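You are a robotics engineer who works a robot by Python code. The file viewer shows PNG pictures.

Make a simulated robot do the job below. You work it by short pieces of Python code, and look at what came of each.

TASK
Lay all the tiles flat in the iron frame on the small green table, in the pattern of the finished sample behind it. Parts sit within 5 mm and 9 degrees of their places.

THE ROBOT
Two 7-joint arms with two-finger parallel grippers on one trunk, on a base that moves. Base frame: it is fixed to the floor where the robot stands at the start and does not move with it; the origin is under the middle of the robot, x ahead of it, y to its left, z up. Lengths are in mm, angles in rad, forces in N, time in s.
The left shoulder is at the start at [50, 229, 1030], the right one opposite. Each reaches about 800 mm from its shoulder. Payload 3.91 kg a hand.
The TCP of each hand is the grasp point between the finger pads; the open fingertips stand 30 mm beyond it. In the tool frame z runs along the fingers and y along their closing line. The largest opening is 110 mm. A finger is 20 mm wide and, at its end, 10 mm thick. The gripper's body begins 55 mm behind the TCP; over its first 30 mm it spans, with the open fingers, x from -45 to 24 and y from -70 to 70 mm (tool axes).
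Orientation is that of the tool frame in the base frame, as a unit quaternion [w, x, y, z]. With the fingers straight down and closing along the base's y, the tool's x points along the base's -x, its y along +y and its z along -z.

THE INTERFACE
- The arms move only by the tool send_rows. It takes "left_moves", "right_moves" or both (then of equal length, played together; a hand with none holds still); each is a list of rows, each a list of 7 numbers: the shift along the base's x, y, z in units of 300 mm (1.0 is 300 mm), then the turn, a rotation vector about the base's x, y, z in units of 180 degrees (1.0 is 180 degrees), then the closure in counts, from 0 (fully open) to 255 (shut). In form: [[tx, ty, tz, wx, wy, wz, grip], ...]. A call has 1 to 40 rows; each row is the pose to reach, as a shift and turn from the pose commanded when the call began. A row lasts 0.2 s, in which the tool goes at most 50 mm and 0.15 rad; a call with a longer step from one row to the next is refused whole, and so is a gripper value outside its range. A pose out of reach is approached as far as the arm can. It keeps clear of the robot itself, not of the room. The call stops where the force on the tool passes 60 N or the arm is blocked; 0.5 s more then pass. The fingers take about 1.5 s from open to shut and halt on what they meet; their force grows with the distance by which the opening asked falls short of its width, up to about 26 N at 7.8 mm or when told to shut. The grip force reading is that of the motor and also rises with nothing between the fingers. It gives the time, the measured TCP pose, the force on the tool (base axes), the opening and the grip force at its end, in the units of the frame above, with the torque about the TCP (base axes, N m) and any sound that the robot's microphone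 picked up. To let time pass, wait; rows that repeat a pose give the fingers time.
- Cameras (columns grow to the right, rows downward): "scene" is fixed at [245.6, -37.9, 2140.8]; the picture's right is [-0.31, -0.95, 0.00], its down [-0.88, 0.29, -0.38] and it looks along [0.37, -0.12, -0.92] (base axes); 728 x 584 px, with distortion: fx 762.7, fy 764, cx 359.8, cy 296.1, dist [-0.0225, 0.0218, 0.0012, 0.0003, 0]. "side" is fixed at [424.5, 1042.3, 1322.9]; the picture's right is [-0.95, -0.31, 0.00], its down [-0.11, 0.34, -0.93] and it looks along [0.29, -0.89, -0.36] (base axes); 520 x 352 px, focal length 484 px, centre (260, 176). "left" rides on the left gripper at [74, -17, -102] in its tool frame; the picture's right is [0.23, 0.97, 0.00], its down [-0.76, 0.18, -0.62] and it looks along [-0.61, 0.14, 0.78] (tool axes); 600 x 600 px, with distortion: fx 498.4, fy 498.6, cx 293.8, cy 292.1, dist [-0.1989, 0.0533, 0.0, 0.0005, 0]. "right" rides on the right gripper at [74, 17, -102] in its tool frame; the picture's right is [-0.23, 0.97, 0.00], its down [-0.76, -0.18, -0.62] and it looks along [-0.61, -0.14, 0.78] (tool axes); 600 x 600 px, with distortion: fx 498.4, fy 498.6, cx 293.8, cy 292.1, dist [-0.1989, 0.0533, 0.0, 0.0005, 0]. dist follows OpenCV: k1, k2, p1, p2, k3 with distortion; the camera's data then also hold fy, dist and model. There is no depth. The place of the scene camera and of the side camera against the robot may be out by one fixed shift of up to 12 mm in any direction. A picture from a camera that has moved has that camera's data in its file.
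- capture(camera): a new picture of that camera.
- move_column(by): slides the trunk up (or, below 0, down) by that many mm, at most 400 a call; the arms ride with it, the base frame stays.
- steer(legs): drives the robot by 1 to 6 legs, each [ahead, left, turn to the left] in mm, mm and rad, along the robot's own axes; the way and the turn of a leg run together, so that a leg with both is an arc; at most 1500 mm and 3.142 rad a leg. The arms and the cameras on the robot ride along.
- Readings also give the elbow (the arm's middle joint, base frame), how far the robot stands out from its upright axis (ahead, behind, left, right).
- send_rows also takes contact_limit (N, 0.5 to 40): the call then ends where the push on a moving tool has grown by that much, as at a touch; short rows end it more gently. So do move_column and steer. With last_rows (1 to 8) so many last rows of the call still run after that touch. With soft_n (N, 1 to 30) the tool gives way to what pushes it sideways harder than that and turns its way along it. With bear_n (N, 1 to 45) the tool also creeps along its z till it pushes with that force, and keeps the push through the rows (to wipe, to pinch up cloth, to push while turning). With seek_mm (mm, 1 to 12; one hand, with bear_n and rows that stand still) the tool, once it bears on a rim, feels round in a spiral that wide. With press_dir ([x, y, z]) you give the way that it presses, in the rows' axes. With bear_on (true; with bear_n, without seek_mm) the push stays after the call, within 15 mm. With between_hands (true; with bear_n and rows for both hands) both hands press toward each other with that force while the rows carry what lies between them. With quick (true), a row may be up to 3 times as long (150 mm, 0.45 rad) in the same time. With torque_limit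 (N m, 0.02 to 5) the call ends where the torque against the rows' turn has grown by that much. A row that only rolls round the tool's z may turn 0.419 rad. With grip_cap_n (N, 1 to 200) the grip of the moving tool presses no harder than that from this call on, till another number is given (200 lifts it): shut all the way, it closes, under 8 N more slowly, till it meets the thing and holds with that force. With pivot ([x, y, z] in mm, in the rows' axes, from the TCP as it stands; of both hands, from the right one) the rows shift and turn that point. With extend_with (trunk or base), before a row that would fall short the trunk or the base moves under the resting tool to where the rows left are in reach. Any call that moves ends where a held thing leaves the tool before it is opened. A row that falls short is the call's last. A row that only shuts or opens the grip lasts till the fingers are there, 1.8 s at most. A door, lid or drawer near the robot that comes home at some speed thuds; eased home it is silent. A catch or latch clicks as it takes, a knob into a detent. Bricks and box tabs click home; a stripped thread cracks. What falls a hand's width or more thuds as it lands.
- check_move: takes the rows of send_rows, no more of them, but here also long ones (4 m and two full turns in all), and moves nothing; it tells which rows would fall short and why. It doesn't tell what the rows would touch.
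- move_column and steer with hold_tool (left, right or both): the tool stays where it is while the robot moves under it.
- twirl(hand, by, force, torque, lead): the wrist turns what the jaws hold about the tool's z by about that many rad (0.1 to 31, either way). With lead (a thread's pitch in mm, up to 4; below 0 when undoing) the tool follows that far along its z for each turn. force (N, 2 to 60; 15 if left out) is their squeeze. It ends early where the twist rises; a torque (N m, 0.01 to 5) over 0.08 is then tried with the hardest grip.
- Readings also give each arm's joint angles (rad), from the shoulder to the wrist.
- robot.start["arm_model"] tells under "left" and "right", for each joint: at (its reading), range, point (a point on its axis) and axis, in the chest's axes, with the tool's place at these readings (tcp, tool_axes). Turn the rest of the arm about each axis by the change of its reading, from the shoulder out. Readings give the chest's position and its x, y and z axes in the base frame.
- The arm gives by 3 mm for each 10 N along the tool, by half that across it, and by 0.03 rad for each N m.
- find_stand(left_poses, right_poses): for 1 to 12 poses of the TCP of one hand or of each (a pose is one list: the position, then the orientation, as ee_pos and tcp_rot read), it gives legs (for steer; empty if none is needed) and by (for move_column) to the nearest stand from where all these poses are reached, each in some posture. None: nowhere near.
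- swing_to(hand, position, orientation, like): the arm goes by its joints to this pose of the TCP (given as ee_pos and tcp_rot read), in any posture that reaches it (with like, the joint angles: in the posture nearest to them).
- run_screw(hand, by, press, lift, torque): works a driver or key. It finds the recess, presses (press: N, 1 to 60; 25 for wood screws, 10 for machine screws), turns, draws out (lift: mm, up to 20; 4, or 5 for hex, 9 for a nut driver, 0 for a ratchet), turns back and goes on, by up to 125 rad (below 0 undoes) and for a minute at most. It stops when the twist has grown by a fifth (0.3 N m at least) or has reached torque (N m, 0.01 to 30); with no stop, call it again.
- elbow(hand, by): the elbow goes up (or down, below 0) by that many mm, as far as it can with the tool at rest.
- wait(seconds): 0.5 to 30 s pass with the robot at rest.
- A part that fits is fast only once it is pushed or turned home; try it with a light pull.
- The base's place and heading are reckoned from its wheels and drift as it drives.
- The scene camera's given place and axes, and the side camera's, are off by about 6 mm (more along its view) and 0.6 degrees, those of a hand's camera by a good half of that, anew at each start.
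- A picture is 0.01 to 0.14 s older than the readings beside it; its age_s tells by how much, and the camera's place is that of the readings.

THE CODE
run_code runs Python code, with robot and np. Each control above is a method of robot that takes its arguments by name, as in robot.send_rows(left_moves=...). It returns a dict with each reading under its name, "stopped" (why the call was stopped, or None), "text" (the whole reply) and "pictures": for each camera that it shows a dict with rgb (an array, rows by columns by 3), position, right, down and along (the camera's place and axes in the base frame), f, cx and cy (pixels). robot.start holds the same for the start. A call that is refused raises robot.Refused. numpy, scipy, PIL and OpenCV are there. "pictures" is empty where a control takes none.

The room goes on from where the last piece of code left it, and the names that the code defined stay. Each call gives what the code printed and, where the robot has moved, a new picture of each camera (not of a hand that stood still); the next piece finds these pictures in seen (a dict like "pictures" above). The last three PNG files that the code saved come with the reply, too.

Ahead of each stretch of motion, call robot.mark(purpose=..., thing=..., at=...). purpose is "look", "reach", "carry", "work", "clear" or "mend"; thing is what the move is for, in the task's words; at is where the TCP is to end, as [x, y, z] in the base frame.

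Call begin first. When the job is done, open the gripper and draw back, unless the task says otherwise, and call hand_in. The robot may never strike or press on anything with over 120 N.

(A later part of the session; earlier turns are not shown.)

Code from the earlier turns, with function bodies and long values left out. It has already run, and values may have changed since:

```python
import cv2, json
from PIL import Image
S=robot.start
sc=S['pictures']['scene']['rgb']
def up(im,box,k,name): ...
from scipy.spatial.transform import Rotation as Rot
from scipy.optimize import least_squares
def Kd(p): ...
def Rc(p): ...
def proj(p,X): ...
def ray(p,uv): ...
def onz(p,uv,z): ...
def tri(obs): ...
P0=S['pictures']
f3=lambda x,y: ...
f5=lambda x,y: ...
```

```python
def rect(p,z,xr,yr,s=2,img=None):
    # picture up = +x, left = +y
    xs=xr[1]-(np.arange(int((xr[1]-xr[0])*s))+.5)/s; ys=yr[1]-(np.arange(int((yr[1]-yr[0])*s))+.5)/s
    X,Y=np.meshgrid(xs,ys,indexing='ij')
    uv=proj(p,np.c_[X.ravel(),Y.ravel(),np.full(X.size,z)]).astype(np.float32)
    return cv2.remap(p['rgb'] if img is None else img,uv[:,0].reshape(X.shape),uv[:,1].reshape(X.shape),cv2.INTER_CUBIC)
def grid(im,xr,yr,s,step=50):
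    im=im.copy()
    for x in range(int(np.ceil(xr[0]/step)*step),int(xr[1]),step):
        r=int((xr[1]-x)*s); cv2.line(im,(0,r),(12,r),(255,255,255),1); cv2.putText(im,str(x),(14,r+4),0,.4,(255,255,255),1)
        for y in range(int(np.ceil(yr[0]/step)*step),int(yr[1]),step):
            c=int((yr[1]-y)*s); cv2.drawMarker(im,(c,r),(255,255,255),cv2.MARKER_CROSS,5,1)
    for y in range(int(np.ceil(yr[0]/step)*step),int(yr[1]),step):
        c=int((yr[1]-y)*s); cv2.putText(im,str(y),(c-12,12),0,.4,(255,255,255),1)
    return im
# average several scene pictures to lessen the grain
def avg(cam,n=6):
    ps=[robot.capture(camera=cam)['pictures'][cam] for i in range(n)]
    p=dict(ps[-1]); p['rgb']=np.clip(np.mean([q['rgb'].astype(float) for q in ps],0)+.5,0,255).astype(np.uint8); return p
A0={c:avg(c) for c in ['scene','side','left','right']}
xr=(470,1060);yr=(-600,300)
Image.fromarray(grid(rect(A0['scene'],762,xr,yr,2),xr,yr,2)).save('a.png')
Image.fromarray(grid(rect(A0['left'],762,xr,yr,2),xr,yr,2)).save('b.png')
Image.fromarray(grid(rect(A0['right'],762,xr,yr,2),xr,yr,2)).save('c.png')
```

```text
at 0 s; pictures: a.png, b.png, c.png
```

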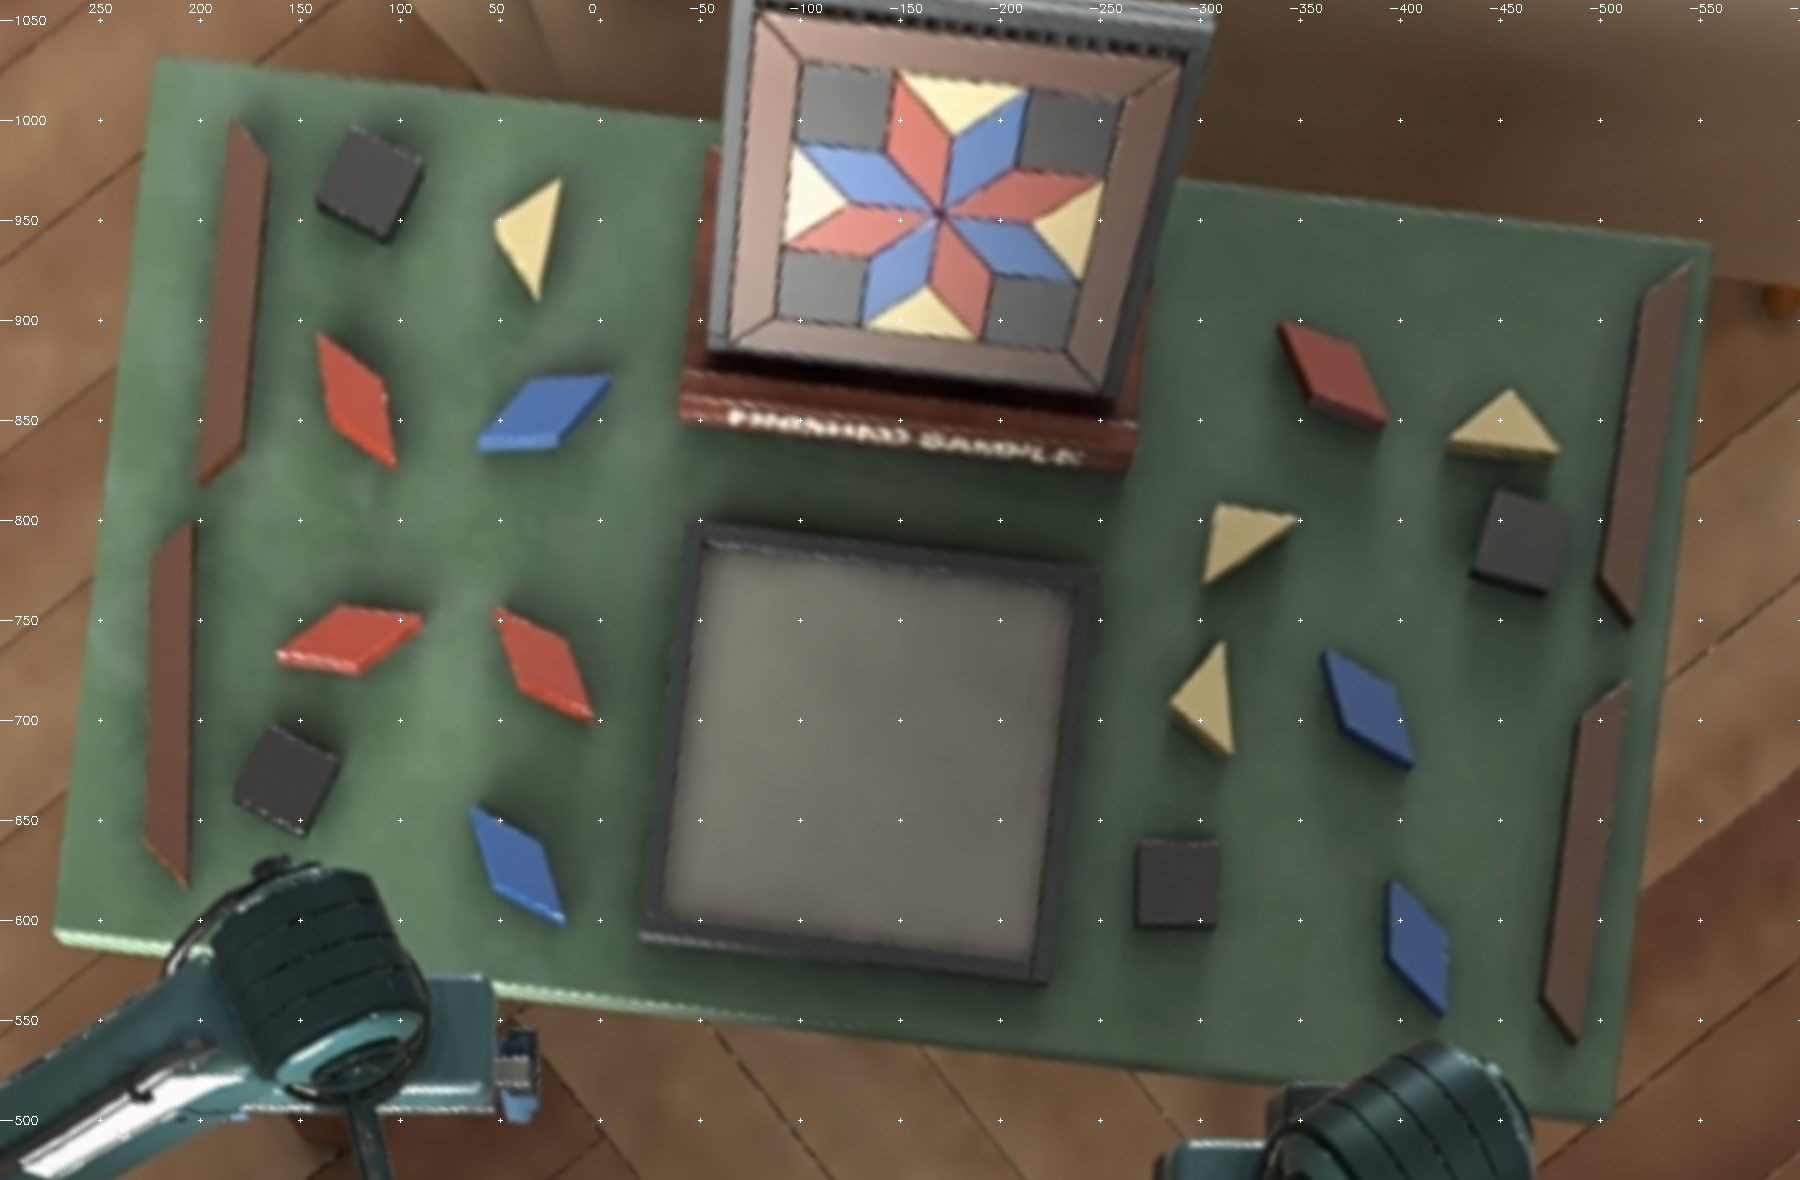

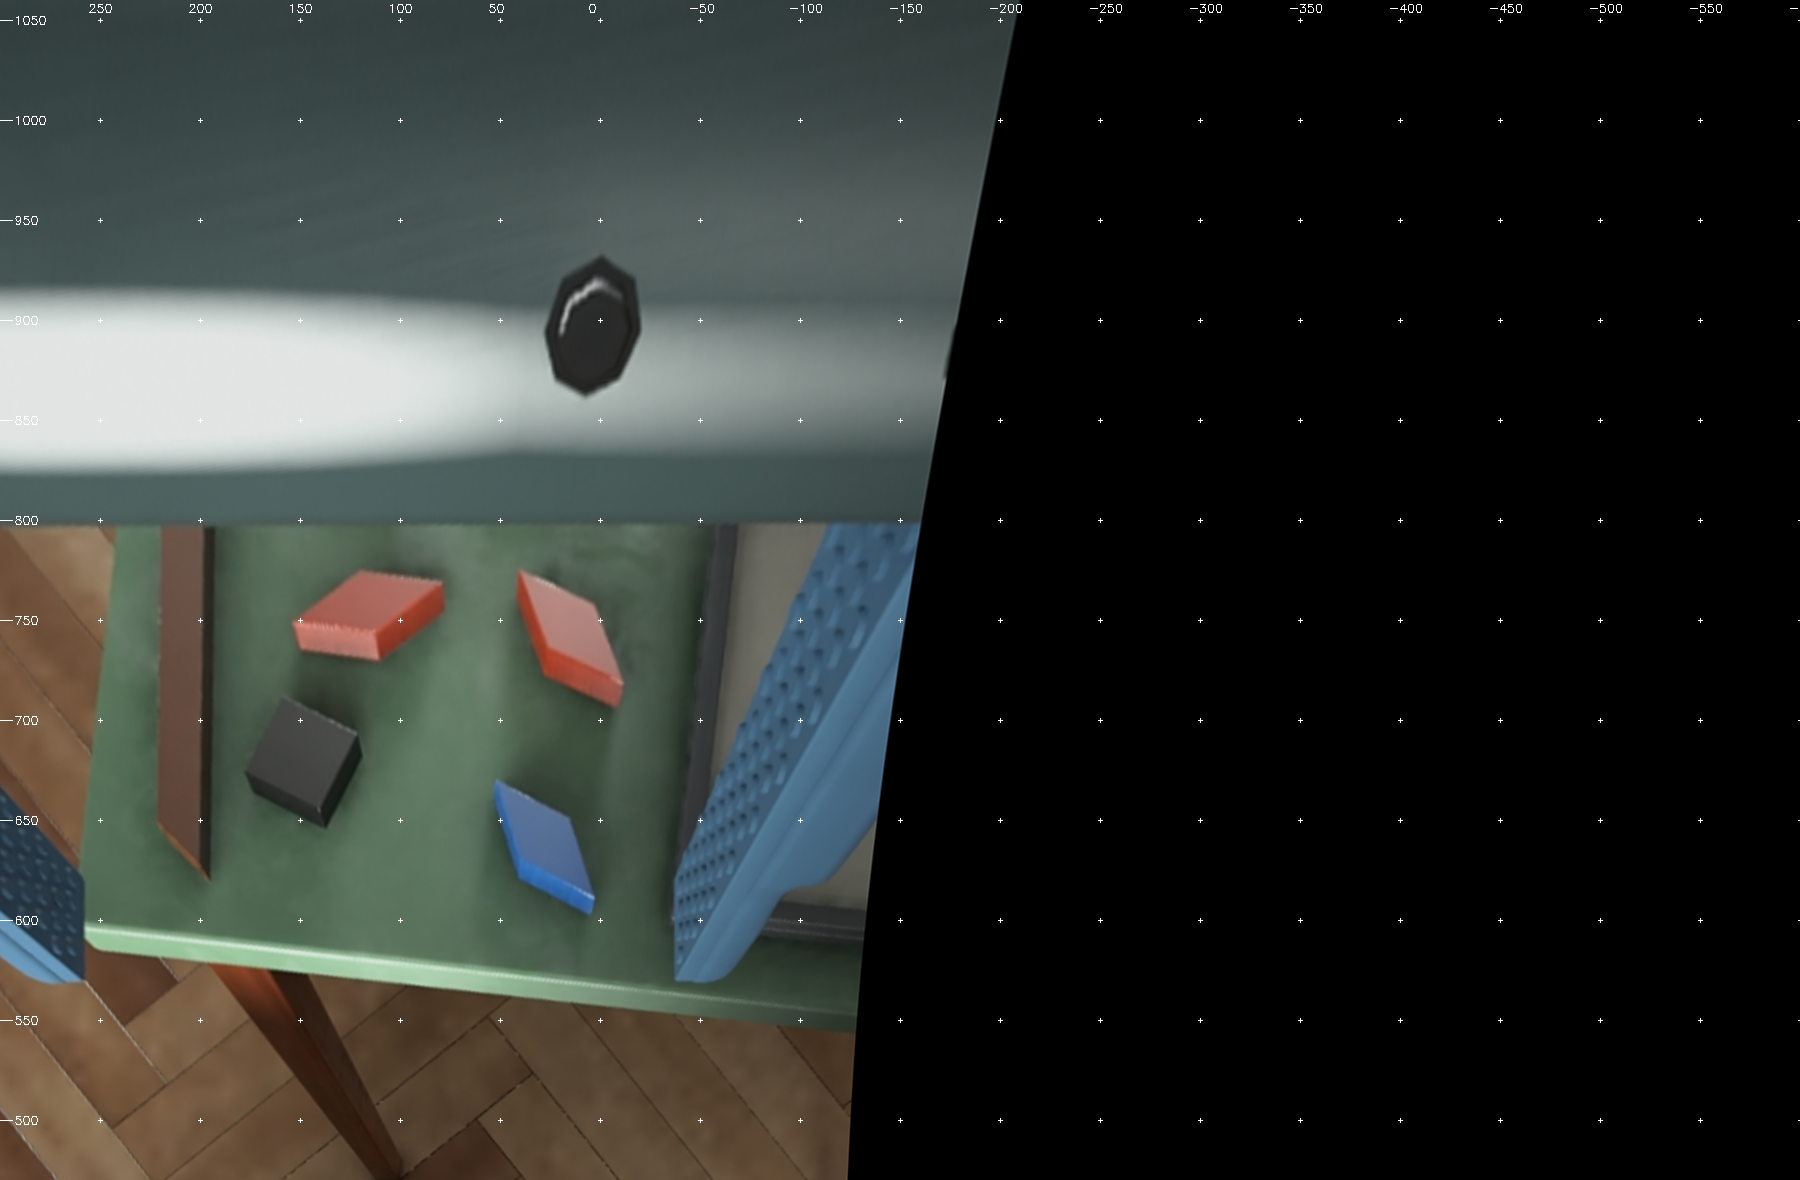

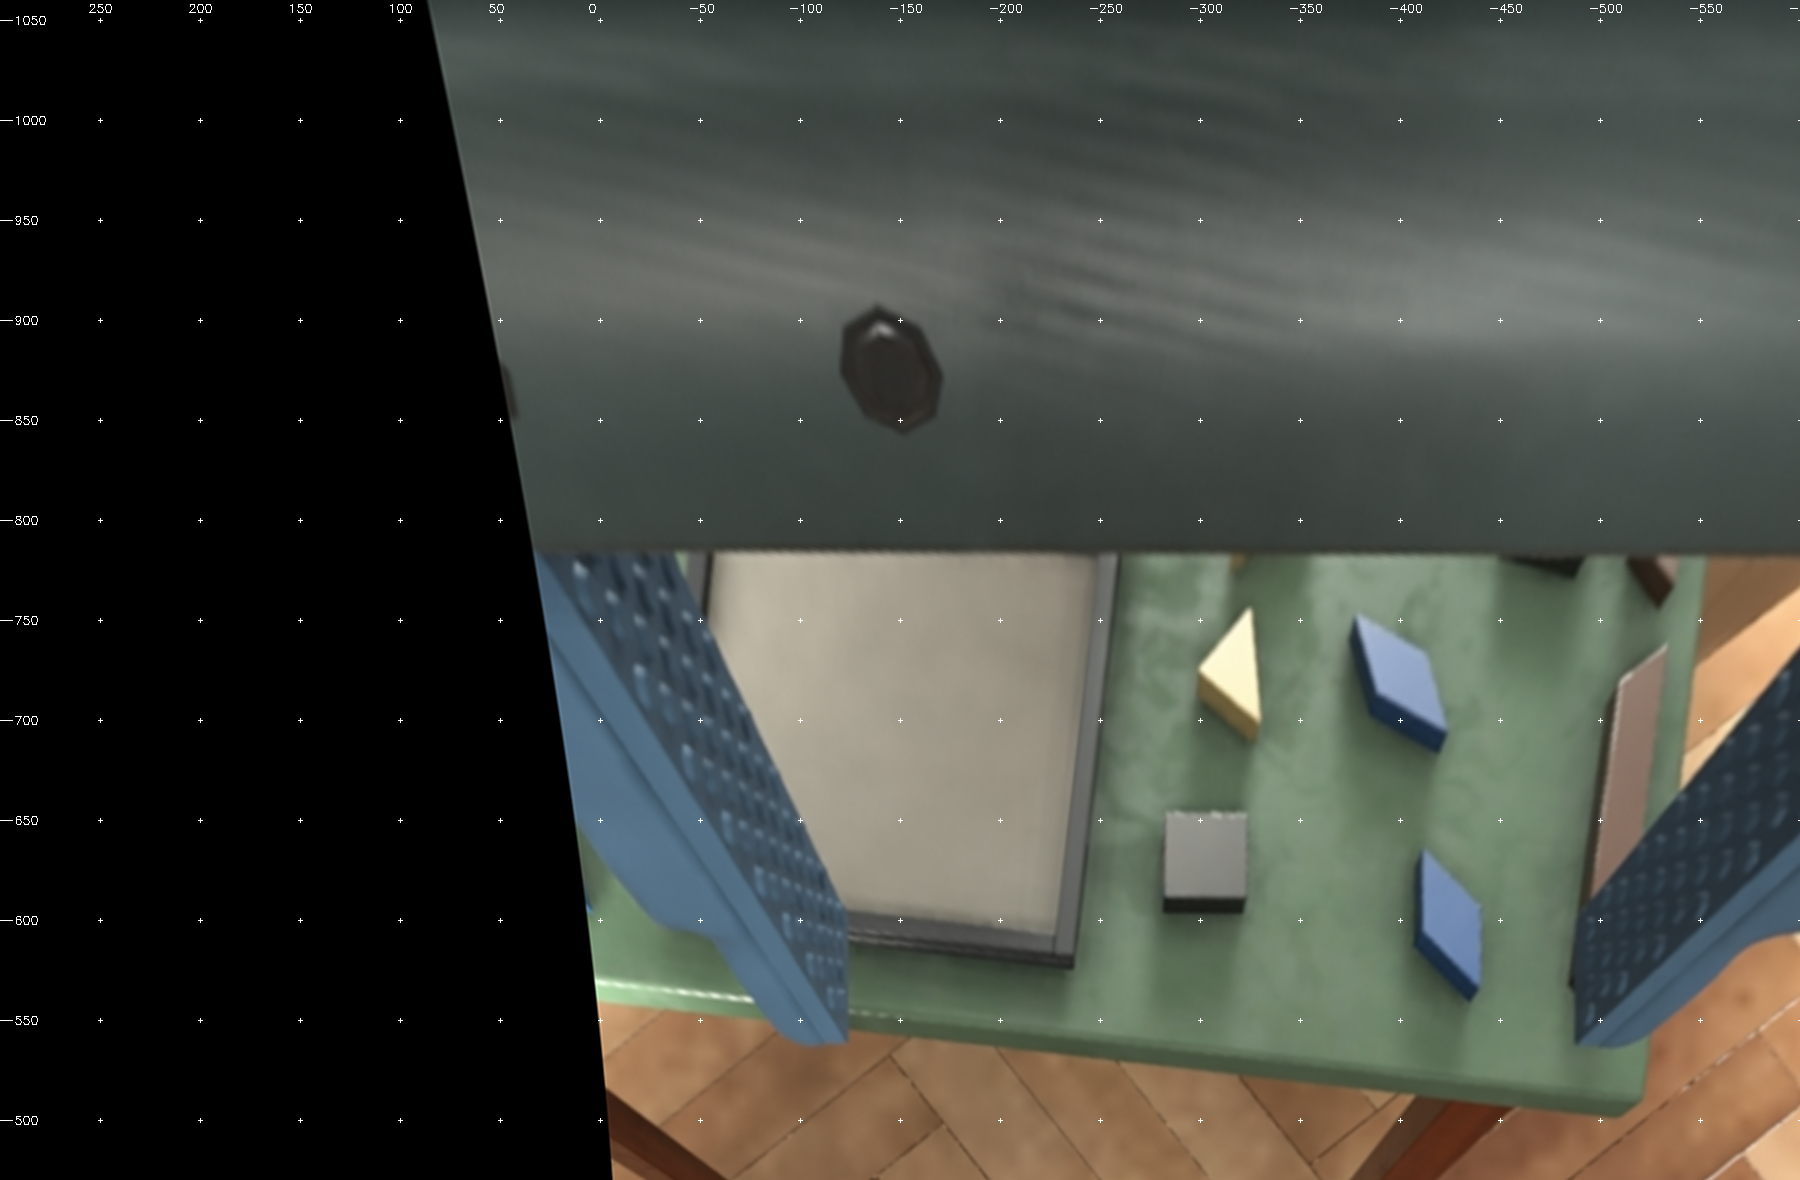

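```python
from scipy.ndimage import map_coordinates, gaussian_filter
from scipy.spatial import ConvexHull
def R2(t): c,s=np.cos(t),np.sin(t); return np.array([[c,-s],[s,c]])
def inset(poly,d):
    n=len(poly);out=[]
    for i in range(n):
        a,b,c=poly[i-1],poly[i],poly[(i+1)%n]
        e1=(b-a)/np.linalg.norm(b-a);e2=(c-b)/np.linalg.norm(c-b)
        n1=np.array([-e1[1],e1[0]]);n2=np.array([-e2[1],e2[0]])
        out.append(b+d*(n1+n2)/(1+n1@n2))
    return np.array(out)
G=dict(sq=40.,rh=28.3,tr=28.3,bl=182.,bw=21.,t=15.,zt=750.,ch=0.6,fo=206.,fi=186.,fh=14.,ff=4.)
def shape(k,G):
    # local frame: origin = grasp centre; local y = closing line of the grasp; counter-clockwise
    if k=='S': h=G['sq']/2; return np.array([[-h,-h],[h,-h],[h,h],[-h,h]])
    if k in 'RU':
        w=G['rh'];a=w*2**.5; return np.array([[-a/2-w/2,-w/2],[a/2-w/2,-w/2],[a/2+w/2,w/2],[-a/2+w/2,w/2]])
    if k=='T': h=G['tr']; return np.array([[-h,-h/2],[h,-h/2],[0,h/2]])
    if k=='B': L=G['bl']/2;w=G['bw']; return np.array([[-L,-w/2],[L,-w/2],[L-w,w/2],[-L+w,w/2]])
clicks=dict(BL1=[(232,118),(200,487),(268,160),(243,450)],BL2=[(192,520),(187,885),(152,555),(147,840)],
SL1=[(357,125),(424,165),(385,237),(316,197)],TL1=[(561,178),(538,298),(495,228)],RL1=[(317,333),(381,378),(395,460),(331,415)],
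UL1=[(611,374),(535,377),(478,438),(556,435)],RL2=[(422,616),(343,606),(278,652),(357,663)],RL3=[(495,606),(566,640),(594,715),(521,682)],
SL2=[(271,725),(341,762),(303,831),(233,793)],UL2=[(470,806),(541,843),(565,918),(494,882)],RR1=[(1281,321),(1356,343),(1388,418),(1314,392)],
TR1=[(1449,441),(1561,451),(1512,389)],SR1=[(1497,488),(1574,508),(1552,587),(1474,567)],TR2=[(1298,516),(1207,581),(1219,504)],
TR3=[(1223,642),(1233,752),(1172,703)],UR1=[(1326,650),(1394,686),(1415,763),(1346,725)],SR2=[(1139,840),(1219,841),(1218,923),(1138,922)],
UR2=[(1393,879),(1448,936),(1447,1013),(1393,955)],BR1=[(1695,260),(1636,622),(1645,295),(1603,575)],BR2=[(1628,680),(1580,1037),(1581,716),(1546,995)])
def fitpoly(k,pts):
    pts=np.array(pts,float);c=pts.mean(0);pts=pts[np.argsort(np.arctan2(*(pts-c).T[::-1]))]
    sh=shape(k,G);best=None
    for r in range(len(pts)):
        q=np.roll(pts,r,0);a=sh-sh.mean(0);b=q-c
        th=np.arctan2((a[:,0]*b[:,1]-a[:,1]*b[:,0]).sum(),(a*b).sum());e=np.abs(a@R2(th).T-b).max()
        if best is None or e<best[0]: best=(e,np.r_[c-R2(th)@sh.mean(0),th])
    return best
T={}
for n,c in clicks.items():
    e,T[n]=fitpoly(n[0],[(1060-r/2,300-cc/2) for cc,r in c]); print(n,round(e,1),T[n][:2],round(np.degrees(T[n][2]),1))
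# manual points for a first camera adjustment
def corr(p,c):
    q=dict(p);R=Rc(p);q['position']=p['position']+c[:3]@R
    Rn=Rot.from_rotvec(c[3:]).as_matrix().T@R;q['right'],q['down'],q['along']=Rn;return q
fl=lambda x,y:((x+.5)/3-.5,130+(y+.5)/3-.5);fr=lambda x,y:(80+(x+.5)/3-.5,140+(y+.5)/3-.5)
fs=lambda c,r:proj(A0['scene'],[1060-r/2,300-c/2,762])[0]
pts=[dict(scene=fs(565,918),left=fl(493,248),side=f5(1075,685)),dict(scene=fs(470,806),left=fl(646,455),side=f5(936,714)),
dict(scene=fs(594,715),left=fl(423,540),side=f5(880,645)),dict(scene=fs(495,606),left=fl(572,692),side=f5(742,676)),
dict(scene=fs(278,652),left=fl(921,694),side=f5(725,783)),dict(scene=fs(422,616),left=fl(689,701),side=f5(732,712)),
dict(scene=fs(233,793),left=fl(1057,538),side=f5(860,835)),dict(scene=fs(341,762),left=fl(863,553),side=f5(855,777)),
dict(scene=fs(1447,1013),right=fr(307,297),side=f5(1274,378)),dict(scene=fs(1393,879),right=fr(438,434),side=f5(1162,390)),
dict(scene=fs(1415,763),right=fr(457,551),side=f5(1074,370)),dict(scene=fs(1326,650),right=fr(602,636),side=f5(976,385)),
dict(scene=fs(1138,922),right=fr(767,316),side=f5(1168,450)),dict(scene=fs(1139,840),right=fr(784,410),side=f5(1101,453)),
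dict(scene=fs(1223,642),right=fr(728,620),side=f5(950,408)),dict(scene=fs(1172,703),right=fr(775,556),side=f5(992,427)),
dict(scene=fs(561,178),side=f5(374,590)),dict(scene=fs(232,118),side=f5(163,730)),dict(scene=fs(316,197),side=f5(285,692)),dict(scene=fs(1512,389),side=f5(830,310))][:-1]
cams=['scene','side','left','right']
sig=dict(scene=np.r_[8,8,10,[.008]*3],side=np.r_[8,8,10,[.008]*3],left=np.r_[2.5,2.5,3,[.005]*3],right=np.r_[2.5,2.5,3,[.005]*3])
def res(x):
    C={c:corr(A0[c],x[6*i:6*i+6]) for i,c in enumerate(cams)};r=[x[6*i:6*i+6]/sig[c] for i,c in enumerate(cams)]
    for j,o in enumerate(pts):
        X=np.r_[x[25+2*j:27+2*j],x[24]]
        for c,uv in o.items(): r.append((proj(C[c],X)[0]-uv)/.6)
    return np.concatenate(r)
x0=np.r_[np.zeros(24),762,np.concatenate([onz(A0['scene'],o['scene'],762)[0,:2] for o in pts])]
s=least_squares(res,x0,loss='soft_l1',x_scale='jac');print(s.x[:24].reshape(4,6)*[1,1,1,57.3,57.3,57.3],s.x[24],np.abs(s.fun[24:]).mean())
CC={c:s.x[6*i:6*i+6].copy() for i,c in enumerate(cams)};ztop=s.x[24]
sc2=corr(A0['scene'],CC['scene'])
for n,c in clicks.items():
    e,T[n]=fitpoly(n[0],onz(sc2,[fs(*q) for q in c],ztop)[:,:2])
fc=onz(sc2,[fs(*q) for q in [(688,520),(1097,568),(1049,977),(640,930)]],ztop)[:,:2];print(fc,fc.mean(0),np.linalg.norm(fc-np.roll(fc,1,0),axis=1))
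```

```text
BL1 3.0 [908.12 182.12] 175.1
BL2 2.3 [710.   215.25] -1.0
SL1 0.7 [969.5  114.75] -119.7
TL1 2.3 [943.55  38.97] -10.7
RL1 1.1 [861.75 122.  ] 9.8
UL1 1.4 [857.   27.5] -87.7
RL2 0.7 [742.88 125.  ] -98.5
RL3 0.4 [729.62  28.  ] 19.9
SL2 0.8 [671.12 156.5 ] -28.6
UL2 0.4 [628.88  41.25] 17.7
RR1 1.4 [ 875.75 -367.38] -154.4
TR1 0.5 [ 851.19 -454.13] -95.6
SR1 0.7 [ 791.25 -462.12] -15.2
TR2 0.6 [ 796.99 -317.9 ] -54.1
TR3 0.8 [ 710.05 -299.97] 5.4
UR1 1.0 [ 707.   -385.12] 15.9
SR2 0.5 [ 619.25 -289.25] -0.7
UR2 1.0 [ 587.12 -410.12] -1.0
BR1 1.0 [ 841.   -522.38] -9.0
BR2 1.6 [ 631.5  -491.88] -7.4
[[ 4.57 -1.62 -5.73  0.31  0.15 -0.41]
 [ 0.83 -8.92  3.56  0.07  0.02  0.5 ]
 [-0.11 -0.37  3.11  0.07  0.02  0.21]
 [ 0.61 -0.24 -1.51  0.1   0.07 -0.15]] 775.4090676954124 0.454511845123293
[[ 800.58  -54.  ]
 [ 778.29 -258.  ]
 [ 574.08 -235.09]
 [ 596.04  -31.23]] [ 687.25 -144.58] [205.8  205.22 205.49 205.04]
at 0 s; pictures: none, as the robot has not moved
```

```python
G['zt']=760.
FR=np.array([687.25,-144.6,np.radians(-6.3)])
def prism_edges(poly,z0,z1,cam,ch=0.0):
    """visible edges of an upright convex prism: (A,B,kind)"""
    n=len(poly);E=[];vis=[]
    for i in range(n):
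        a,b=poly[i],poly[(i+1)%n];e=(b-a)/np.linalg.norm(b-a);nr=np.array([e[1],-e[0]])
        vis.append((cam[:2]-a)@nr)
    for i in range(n):
        j=(i+1)%n
        if vis[i]>0:
            E.append((i,j,1,1,'in'));E.append((i,j,0,0,'bot'))
        else: E.append((i,j,1,1,'top'))
        if (vis[i]>0)!=(vis[i-1]>0): E.append((i,i,0,1,'vert'))
    return E
def tilepoly(k,pose,G): return shape(k,G)@R2(pose[2]).T+pose[:2]
def tile_pt(k,pose,G,z0,e,s):
    # 3D points on edge e at fractions s, with a small bevel
    i,j,hi,hj,kind=e;sh=shape(k,G);ch=G['ch']
    if kind in('top','in'): sh=inset(sh,ch*.4);z=[z0+G['t']-ch*.4]*2
    elif kind=='bot': sh=inset(sh,ch*.2);z=[z0+ch*.2]*2
    else: sh=inset(sh,ch*.2);z=[z0,z0+G['t']]
    P=sh@R2(pose[2]).T+pose[:2]
    A=np.r_[P[i],z[0]];B=np.r_[P[j],z[1]]
    return A+np.outer(s,B-A)
def frame_pt(pose,G,e,s):
    i,kind=e;h={'ot':G['fo'],'ob':G['fo'],'it':G['fi'],'ib':G['fi']}[kind]/2
    z={'ot':G['fh'],'it':G['fh'],'ob':0,'ib':G['ff']}[kind]+G['zt']
    P=np.array([[-h,-h],[h,-h],[h,h],[-h,h]])@R2(pose[2]).T+pose[:2]
    A=np.r_[P[i],z];B=np.r_[P[(i+1)%4],z];return A+np.outer(s,B-A)
def frame_edges(pose,G,cam):
    c=R2(-pose[2])@(cam[:2]-pose[:2]);E=[]
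    for i,nr in enumerate([(0,-1),(1,0),(0,1),(-1,0)]):
        d=c@np.array(nr)
        E.append((i,'ob') if d>G['fo']/2 else (i,'ot'))
        E.append((i,'ib') if d<G['fi']/2 else (i,'it'))
        if d>G['fo']/2+100: E.append((i,'ot'))
        if d<G['fi']/2-100: E.append((i,'it'))
    return E
def prep(p):
    if 'lin' not in p: p['lin']=gaussian_filter(p['rgb'].astype(np.float32),(0.5,0.5,0))
    return p['lin']
def search(img,uv,nr,w,mask=None,thr=2.5,band=1.0):
    ts=np.arange(-w-1,w+1.01,.25);tg=np.array([nr[:,1],-nr[:,0]]).T
    prof=0
    for o in(-band,0,band):
        q=uv[:,None,:]+o*tg[:,None,:]+ts[None,:,None]*nr[:,None,:]
        prof=prof+np.stack([map_coordinates(img[...,c],[q[...,1],q[...,0]],order=1,mode='nearest') for c in range(3)],-1)/3
    g=np.linalg.norm(prof[:,4:]-prof[:,:-4],axis=-1);tt=ts[2:-2]
    g=gaussian_filter(g,(0,1.5));gw=g*np.exp(-.5*(tt/(w*1.0))**2)
    k=gw.argmax(1);r=np.arange(len(k))
    for it in range(4):
        kk=np.clip(k,1,len(tt)-2);k=np.where(g[r,kk+1]>g[r,kk],kk+1,np.where(g[r,kk-1]>g[r,kk],kk-1,kk))
    ok=(k>0)&(k<len(tt)-1);k=np.clip(k,1,len(tt)-2)
    a,b,c=g[r,k-1],g[r,k],g[r,k+1];d=np.clip(.5*(a-c)/(a-2*b+c-1e-9),-1,1)*.25
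    ok&=b>thr;H,W=img.shape[:2];ok&=(uv[:,0]>3)&(uv[:,0]<W-4)&(uv[:,1]>3)&(uv[:,1]<H-4)
    if mask is not None: ok&=mask[np.clip(uv[:,1].round().astype(int),0,H-1),np.clip(uv[:,0].round().astype(int),0,W-1)]
    return uv+(tt[k]+d)[:,None]*nr,ok,b
def polymask(shape_,polys):
    m=np.ones(shape_,np.uint8)
    for P in polys: cv2.fillPoly(m,[np.array(P,np.int32)],0)
    return m>0
masks=dict(scene=None,side=None,left=polymask((600,600),[[(0,340),(600,424),(600,600),(0,600)],[(0,205),(78,148),(122,150),(122,225),(45,355),(0,355)],[(452,280),(480,225),(600,225),(600,440),(510,440)]]),
 right=polymask((600,600),[[(0,392),(600,307),(600,600),(0,600)],[(0,350),(100,225),(135,220),(158,275),(110,395),(0,400)],[(476,145),(600,145),(600,330),(538,330),(476,215)]]))
def collect(fn,p,w,mask,step=3.,smin=.15):
    ab=proj(p,fn(np.array([0,1.])));L=np.linalg.norm(ab[1]-ab[0])
    if L<6 or L>3000: return None
    m=min(.4,max(2.5/L,min(smin,6/L)));s=np.linspace(m,1-m,int(np.clip(L/step,2,24)))
    uv=proj(p,fn(s));t=proj(p,fn(s+1e-3))-uv;t/=np.linalg.norm(t,axis=1)[:,None];nr=np.c_[-t[:,1],t[:,0]]
    q,ok,b=search(prep(p),uv,nr,w,mask)
    if ok.sum()<1: return None
    return s[ok],q[ok],nr[ok],b[ok]
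gk=['sq','rh','tr','bl','bw','t','zt','fo','fi','fh','ff']
names=list(T)
def unpack(x):
    C={c:x[6*i:6*i+6] for i,c in enumerate(cams)};g=dict(G);g.update(zip(gk,x[24:24+len(gk)]));o=24+len(gk)
    return C,g,x[o:o+3],{n:x[o+3+3*i:o+6+3*i] for i,n in enumerate(names)}
x=np.r_[np.concatenate([CC[c] for c in cams]),[G[k] for k in gk],FR,np.concatenate([T[n] for n in names])]
for c in cams: prep(A0[c])
for w in (2.5,1.8,1.3):
    C,g,fr_,tt=unpack(x);O=[]
    for c in cams:
        p=corr(A0[c],C[c])
        for n in names:
            for e in prism_edges(tilepoly(n[0],tt[n],g),0,0,p['position']):
                if c=='scene' and e[4] in('in','vert'): continue
                o=collect(lambda s:tile_pt(n[0],tt[n],g,g['zt'],e,s),p,w*(1.5 if c in('left','right') else 1),masks[c])
                if o: O.append((c,n,e)+o)
        for e in frame_edges(fr_,g,p['position']):
            o=collect(lambda s:frame_pt(fr_,g,e,s),p,w*(1.5 if c in('left','right') else 1),masks[c])
            if o: O.append((c,'F',e)+o)
    Q={c:np.concatenate([o[4] for o in O if o[0]==c]) for c in cams};N={c:np.concatenate([o[5] for o in O if o[0]==c]) for c in cams}
    W={c:np.minimum(1,np.concatenate([o[6] for o in O if o[0]==c])/12) for c in cams}
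    def res(x):
        C,g,fr_,tt=unpack(x);r=[C[c]/sig[c] for c in cams]
        for c in cams:
            X=np.concatenate([frame_pt(fr_,g,o[2],o[3]) if o[1]=='F' else tile_pt(o[1][0],tt[o[1]],g,g['zt'],o[2],o[3]) for o in O if o[0]==c])
            r.append(((proj(corr(A0[c],C[c]),X)-Q[c])*N[c]).sum(1)*W[c]/.6)
        return np.concatenate(r)
    s=least_squares(res,x,loss='soft_l1',f_scale=1,x_scale='jac',max_nfev=5);x=s.x
    C,g,fr_,tt=unpack(x);print(w,len(s.fun),np.abs(s.fun).mean(),{k:round(v,2) for k,v in g.items()},fr_*[1,1,57.3])
print(x[:24].reshape(4,6)*[1,1,1,57.3,57.3,57.3])
```

```text
2.5 2325 1.0798199718015566 {'sq': np.float64(39.92), 'rh': np.float64(28.21), 'tr': np.float64(28.2), 'bl': np.float64(182.19), 'bw': np.float64(20.82), 't': np.float64(15.06), 'zt': np.float64(760.23), 'ch': 0.6, 'fo': np.float64(205.75), 'fi': np.float64(186.01), 'fh': np.float64(13.76), 'ff': np.float64(4.83)} [ 687.16 -144.63   -6.32]
1.8 2292 0.6741793456538505 {'sq': np.float64(40.72), 'rh': np.float64(28.56), 'tr': np.float64(28.07), 'bl': np.float64(183.51), 'bw': np.float64(20.13), 't': np.float64(13.74), 'zt': np.float64(760.51), 'ch': 0.6, 'fo': np.float64(204.29), 'fi': np.float64(185.4), 'fh': np.float64(12.88), 'ff': np.float64(7.48)} [ 686.76 -145.13   -6.35]
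1.3 2295 0.5405190360130021 {'sq': np.float64(40.95), 'rh': np.float64(28.69), 'tr': np.float64(28.27), 'bl': np.float64(183.57), 'bw': np.float64(20.21), 't': np.float64(13.73), 'zt': np.float64(758.43), 'ch': 0.6, 'fo': np.float64(203.77), 'fi': np.float64(185.72), 'fh': np.float64(14.11), 'ff': np.float64(10.67)} [ 682.9  -145.57   -6.43]
[[-10.42 -20.61  -3.38  -0.57   0.82  -0.43]
 [  1.69  -3.09   8.35   0.18   0.13   0.52]
 [  0.    -5.     3.5    0.07   0.13   0.08]
 [  0.26   1.39  -3.89   0.68  -0.12  -0.14]]
at 0 s; pictures: none, as the robot has not moved
```

```python
def gn(res,x,nprior,it=4,c=1.0,eps=1e-5,ret=False):
    for k in range(it):
        r=res(x);J=np.stack([(res(x+eps*np.eye(len(x))[i])-r)/eps for i in range(len(x))],1)
        dx=np.zeros(len(x))
        for m in range(8):
            rr=r+J@dx;w=1/(1+(rr/(c*(2 if m<2 else 1)))**2);w[:nprior]=1
            if m==0: w=np.maximum(w,.3)
            H=J.T@(J*w[:,None])+1e-7*np.eye(len(x));dx=-np.linalg.solve(H,J.T@(w*r))
        x=x+dx
    return (x,res(x),np.sqrt(np.diag(np.linalg.inv(H)))) if ret else x
def overlay(p,tt,g,fr_,box,k,name,zs=None,extra=None):
    x0,y0,x1,y1=box;o=cv2.resize(p['rgb'][y0:y1,x0:x1],None,fx=k,fy=k,interpolation=cv2.INTER_CUBIC)
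    def dr(X,col):
        if ((X-p['position'])@p['along']).min()<20: return
        c=(X-p['position'])@Rc(p).T
        if np.abs(c[:,:2]/c[:,2:]).max()>1.1: return
        uv=(proj(p,X)-[x0,y0]+.5)*k-.5
        for u in uv: cv2.circle(o,(int(round(u[0])),int(round(u[1]))),1,col,-1)
    for n,ps in tt.items():
        z0=g['zt'] if zs is None or n not in zs else zs[n]
        for e in prism_edges(tilepoly(n[0],ps,g),0,0,p['position']): dr(tile_pt(n[0],ps,g,z0,e,np.linspace(0,1,(25 if n[0]=='B' else 9) if e[4]!='vert' else 4)),(0,255,255))
    if fr_ is not None:
        for e in frame_edges(fr_,g,p['position']): dr(frame_pt(fr_,g,e,np.linspace(0,1,30)),(255,0,255))
    if extra is not None:
        for X in extra: dr(X,(255,255,0))
    Image.fromarray(o).save(name)
for w in (1.8,1.3,1.0):
    C,g,fr_,tt=unpack(x);O=[]
    for c in cams:
        p=corr(A0[c],C[c])
        for n in names:
            for e in prism_edges(tilepoly(n[0],tt[n],g),0,0,p['position']):
                if c=='scene' and e[4] in('in','vert'): continue
                o=collect(lambda s:tile_pt(n[0],tt[n],g,g['zt'],e,s),p,w*(1.5 if c in('left','right') else 1),masks[c])
                if o: O.append((c,n,e)+o)
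        for e in frame_edges(fr_,g,p['position']):
            o=collect(lambda s:frame_pt(fr_,g,e,s),p,w*(1.5 if c in('left','right') else 1),masks[c])
            if o: O.append((c,'F',e)+o)
    Q={c:np.concatenate([o[4] for o in O if o[0]==c]) for c in cams};N={c:np.concatenate([o[5] for o in O if o[0]==c]) for c in cams}
    W={c:np.minimum(1,np.concatenate([o[6] for o in O if o[0]==c])/12)*.5 for c in cams}
    x,r,sd=gn(res,x,24,it=2,c=.4,ret=True)
    C,g,fr_,tt=unpack(x);print(w,len(r),np.abs(r).mean(),{k:round(float(v),2) for k,v in g.items()},fr_*[1,1,57.3])
print(x[:24].reshape(4,6)*[1,1,1,57.3,57.3,57.3]);print(sd[24:38])
overlay(corr(A0['side'],C['side']),tt,g,fr_,(120,140,390,300),6,'a.png')
overlay(corr(A0['left'],C['left']),tt,g,fr_,(0,130,480,420),3,'b.png')
overlay(corr(A0['right'],C['right']),tt,g,fr_,(80,140,600,400),3,'c.png')
```

```text
1.8 2309 0.29978176512678184 {'sq': 41.03, 'rh': 28.67, 'tr': 28.29, 'bl': 183.99, 'bw': 20.43, 't': 13.75, 'zt': 761.83, 'ch': 0.6, 'fo': 202.97, 'fi': 185.09, 'fh': 14.0, 'ff': 11.58} [ 685.48 -144.82   -6.48]
1.3 2292 0.24418753505266375 {'sq': 41.15, 'rh': 28.72, 'tr': 28.32, 'bl': 184.09, 'bw': 20.52, 't': 13.76, 'zt': 761.35, 'ch': 0.6, 'fo': 201.07, 'fi': 184.73, 'fh': 14.51, 'ff': 12.14} [ 685.08 -144.85   -6.42]
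1.0 2288 0.22226357627351473 {'sq': 41.25, 'rh': 28.76, 'tr': 28.35, 'bl': 184.41, 'bw': 20.71, 't': 13.76, 'zt': 761.24, 'ch': 0.6, 'fo': 200.68, 'fi': 184.64, 'fh': 14.7, 'ff': 12.24} [ 685.13 -144.92   -6.43]
[[  3.82  -4.57  -3.83   0.24   0.19  -0.33]
 [ -0.08 -10.07   2.9    0.02   0.02   0.51]
 [ -0.03  -1.3    2.74  -0.04   0.04   0.06]
 [  0.8    0.08  -1.85   0.08   0.07  -0.05]]
[0.37 0.22 0.54 1.57 0.29 0.22 3.41 1.36 1.18 0.59 0.89 2.89 2.41 0.  ]
at 0 s; pictures: a.png, b.png, c.png
```

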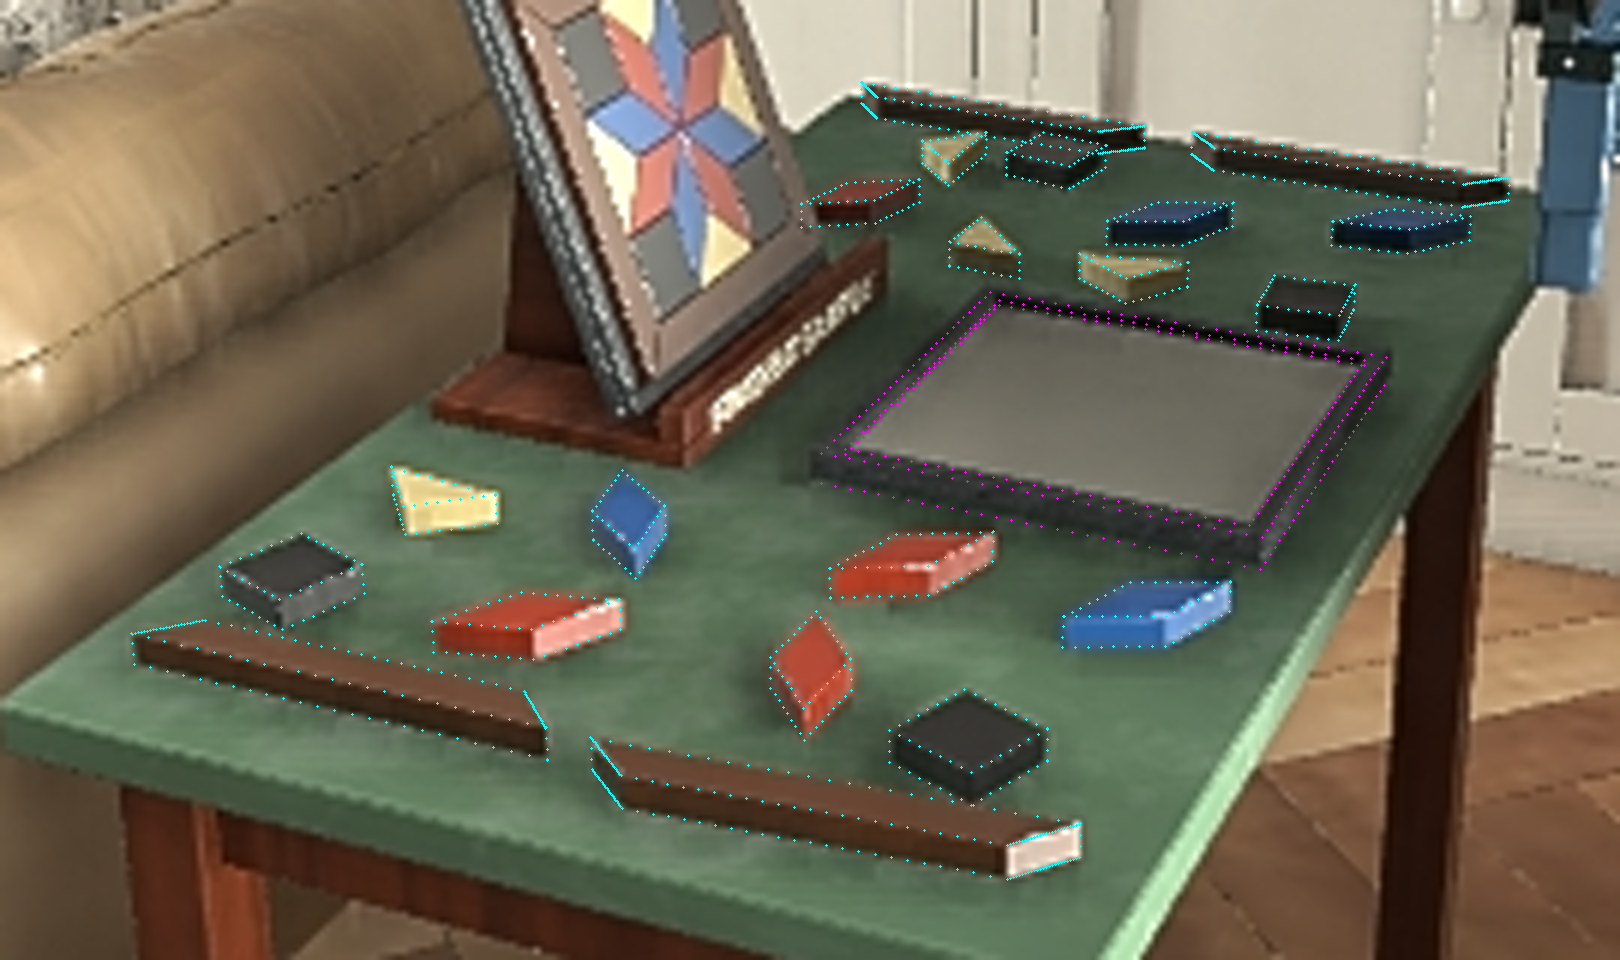

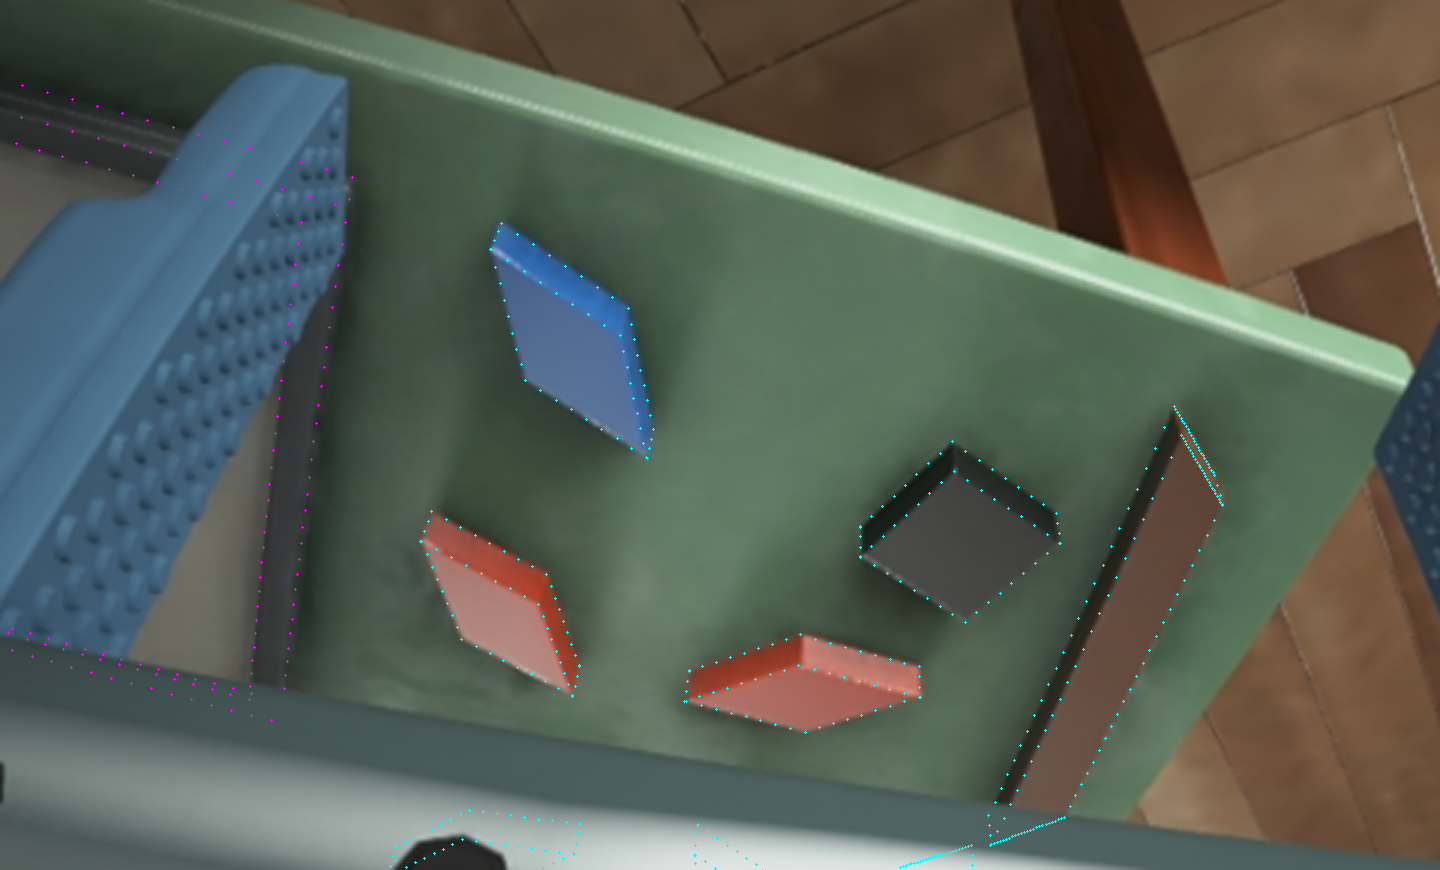

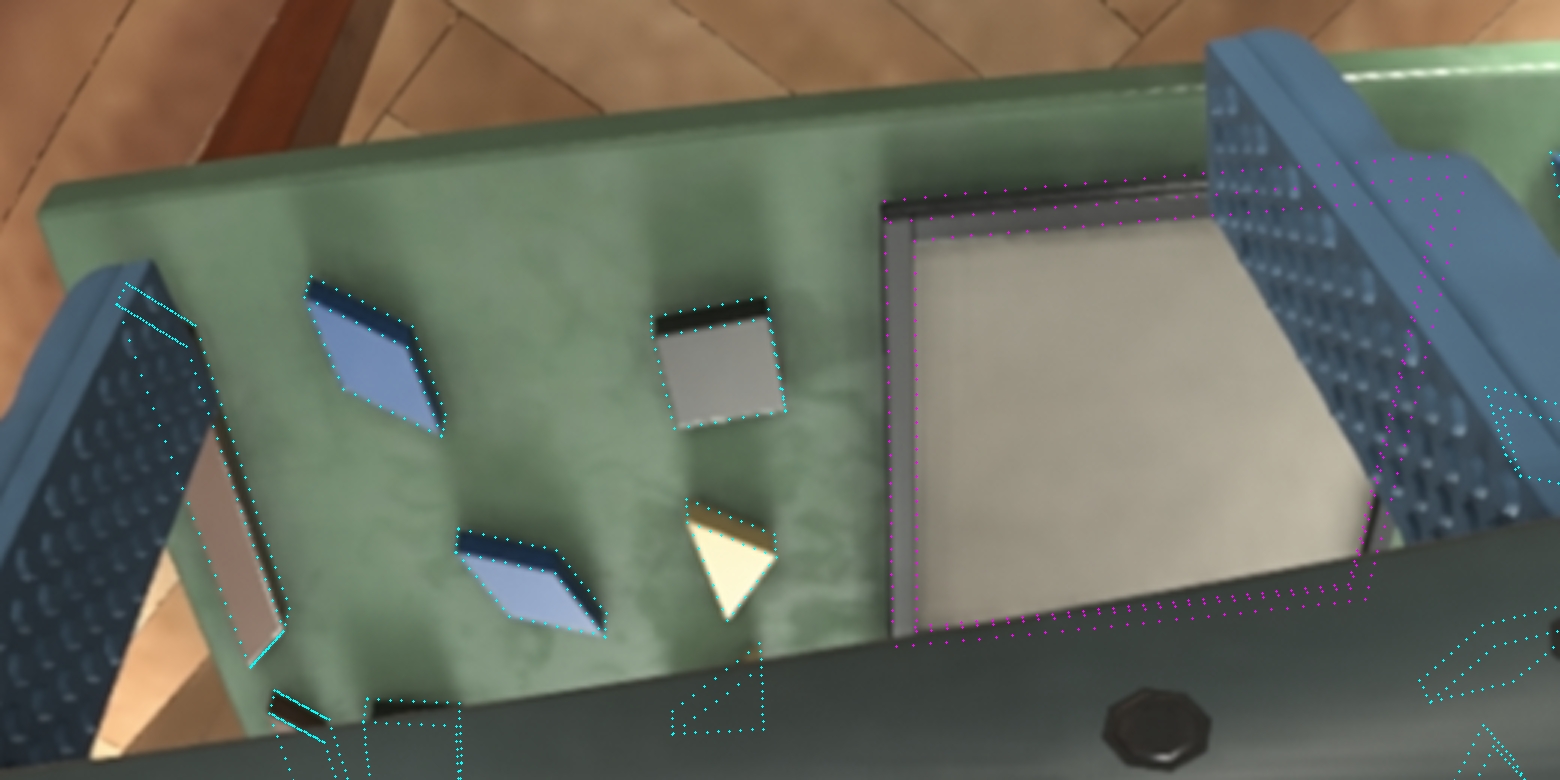

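```python
CC={c:v.copy() for c,v in C.items()};T={n:v.copy() for n,v in tt.items()};FR=fr_.copy();G.update({k:float(v) for k,v in g.items()})
Pc={c:corr(A0[c],CC[c]) for c in cams}
def toF(X): X=np.atleast_2d(X); return np.c_[(X[:,:2]-FR[:2])@R2(FR[2]),X[:,2:]]
print('legs',toF(onz(Pc['left'],[(337,63)],0)),toF(onz(Pc['right'],[(226,68),(516,47)],0)))
print('table',toF(onz(Pc['scene'],[f3(104,933),f3(49,282),f3(1366,680),f3(1182,85)],G['zt'])))
print('wheel',onz(Pc['side'],[(470,340),(490,330),(519,330)],150),onz(Pc['side'],[(470,340),(490,330),(519,330)],50))
for nm,a,b in [('top left',(452,100),(440,190)),('top right',(790,45),(628,100)),('bot left',(505,352),(572,540)),('stand fl',(492,388),(618,540)),('stand fr',(832,316),(790,400))]:
    X,e=tri([(Pc['scene'],f3(*a)),(Pc['side'],f5(*b))]);print(nm,toF(X),e)
for n in T: print(n,toF(T[n][:2])[0],round(np.degrees(T[n][2]-FR[2]),1))
up(A0['side']['rgb'],(340,0,520,352),4,'a.png')
up(A0['scene']['rgb'],(0,370,728,584),2,'b.png')
def quat(psi):
    q=(Rot.from_rotvec([0,0,psi])*Rot.from_quat([0,1,0,0])).as_quat();return [q[3],q[0],q[1],q[2]]
def pose(xy,z,psi): return [float(xy[0]),float(xy[1]),float(z)]+[float(v) for v in quat(psi)]
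def fromF(uv): return FR[:2]+R2(FR[2])@np.array(uv,float)
L=[pose(T['SL1'],800,-.5),pose(T['SL1'],860,-.5),pose(T['TL1'],800,-.2),pose(T['BL1'],800,-.1),pose(T['UL2'],800,.3),pose(fromF([82,0]),805,-1.68),pose(fromF([-82,0]),805,-1.68),pose(fromF([-50,50]),805,-.1),pose(fromF([0,0]),860,-.1)]
Rr=[pose(T['RR1'],800,.45),pose(T['TR1'],800,1.47),pose(T['BR1'],800,-.15),pose(T['UR2'],800,0),pose(T['SR2'],800,0),pose(fromF([82,0]),805,1.46),pose(fromF([-82,0]),805,1.46),pose(fromF([-50,-50]),805,-.1),pose(fromF([0,0]),860,-.1)]
print(robot.find_stand(left_poses=L,right_poses=Rr))
```

```text
legs [[-97.54 343.6    0.  ]] [[ -88.74 -344.33    0.  ]
 [ -78.14  348.23    0.  ]]
table [[-130.15  395.    761.24]
 [ 311.08  394.05  761.24]
 [-128.98 -393.77  761.24]
 [ 309.18 -394.65  761.24]]
wheel [[ 153.08 -533.91  150.  ]
 [  78.76 -614.5   150.  ]
 [ -22.85 -646.33  150.  ]] [[ 129.93 -666.83   50.  ]
 [  49.32 -754.25   50.  ]
 [ -60.89 -788.78   50.  ]]
top left [[269.61  99.35 969.07]] [array([0.2, 0.3]), array([-0.2, -0.1])]
top right [[ 264.73 -104.62  970.43]] [array([0.6, 1.2]), array([-0.7, -0.4])]
bot left [[193.93 101.02 779.45]] [array([-0.6, -1.2]), array([0.9, 0.4])]
stand fl [[162.37 112.01 791.06]] [array([-0.1, -0.1]), array([0.1, 0. ])]
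stand fr [[ 165.48 -114.49  790.19]] [array([0.8, 1.8]), array([-1.1, -0.5])]
BL1 [188.86 340.21] 181.1
BL2 [-14. 349.] 5.7
SL1 [255.81 279.98] 160.7
TL1 [241.36 202.23] -5.3
RL1 [148.35 274.36] 15.1
UL1 [153.67 179.69] 99.9
RL2 [ 29.45 263.47] -91.3
RL3 [ 28.57 166.26] -153.6
SL2 [-45.5  287.67] -20.3
UL2 [-73.56 167.35] 23.9
RR1 [ 219.38 -208.61] 31.7
TR1 [ 206.62 -297.55] -90.3
SR1 [ 145.26 -315.1 ] 170.2
TR2 [ 135.74 -168.06] -47.5
TR3 [  47.77 -160.85] 11.1
UR1 [  54.29 -245.52] 22.0
SR2 [ -44.28 -161.85] -85.1
UR2 [ -61.54 -283.37] 6.1
BR1 [ 204.29 -366.08] -2.7
BR2 [  -8.16 -360.44] -1.1
{'stopped': None, 'text': 'legs: [[375.0, -75.0, 0.0], [0.0, 0.0, -0.262]]\nby: 100.0', 'legs': [[375.0, -75.0, 0.0], [0.0, 0.0, -0.262]], 'by': 100.0, 'pictures': {}}
at 0 s; pictures: scene, side, a.png, b.png
```

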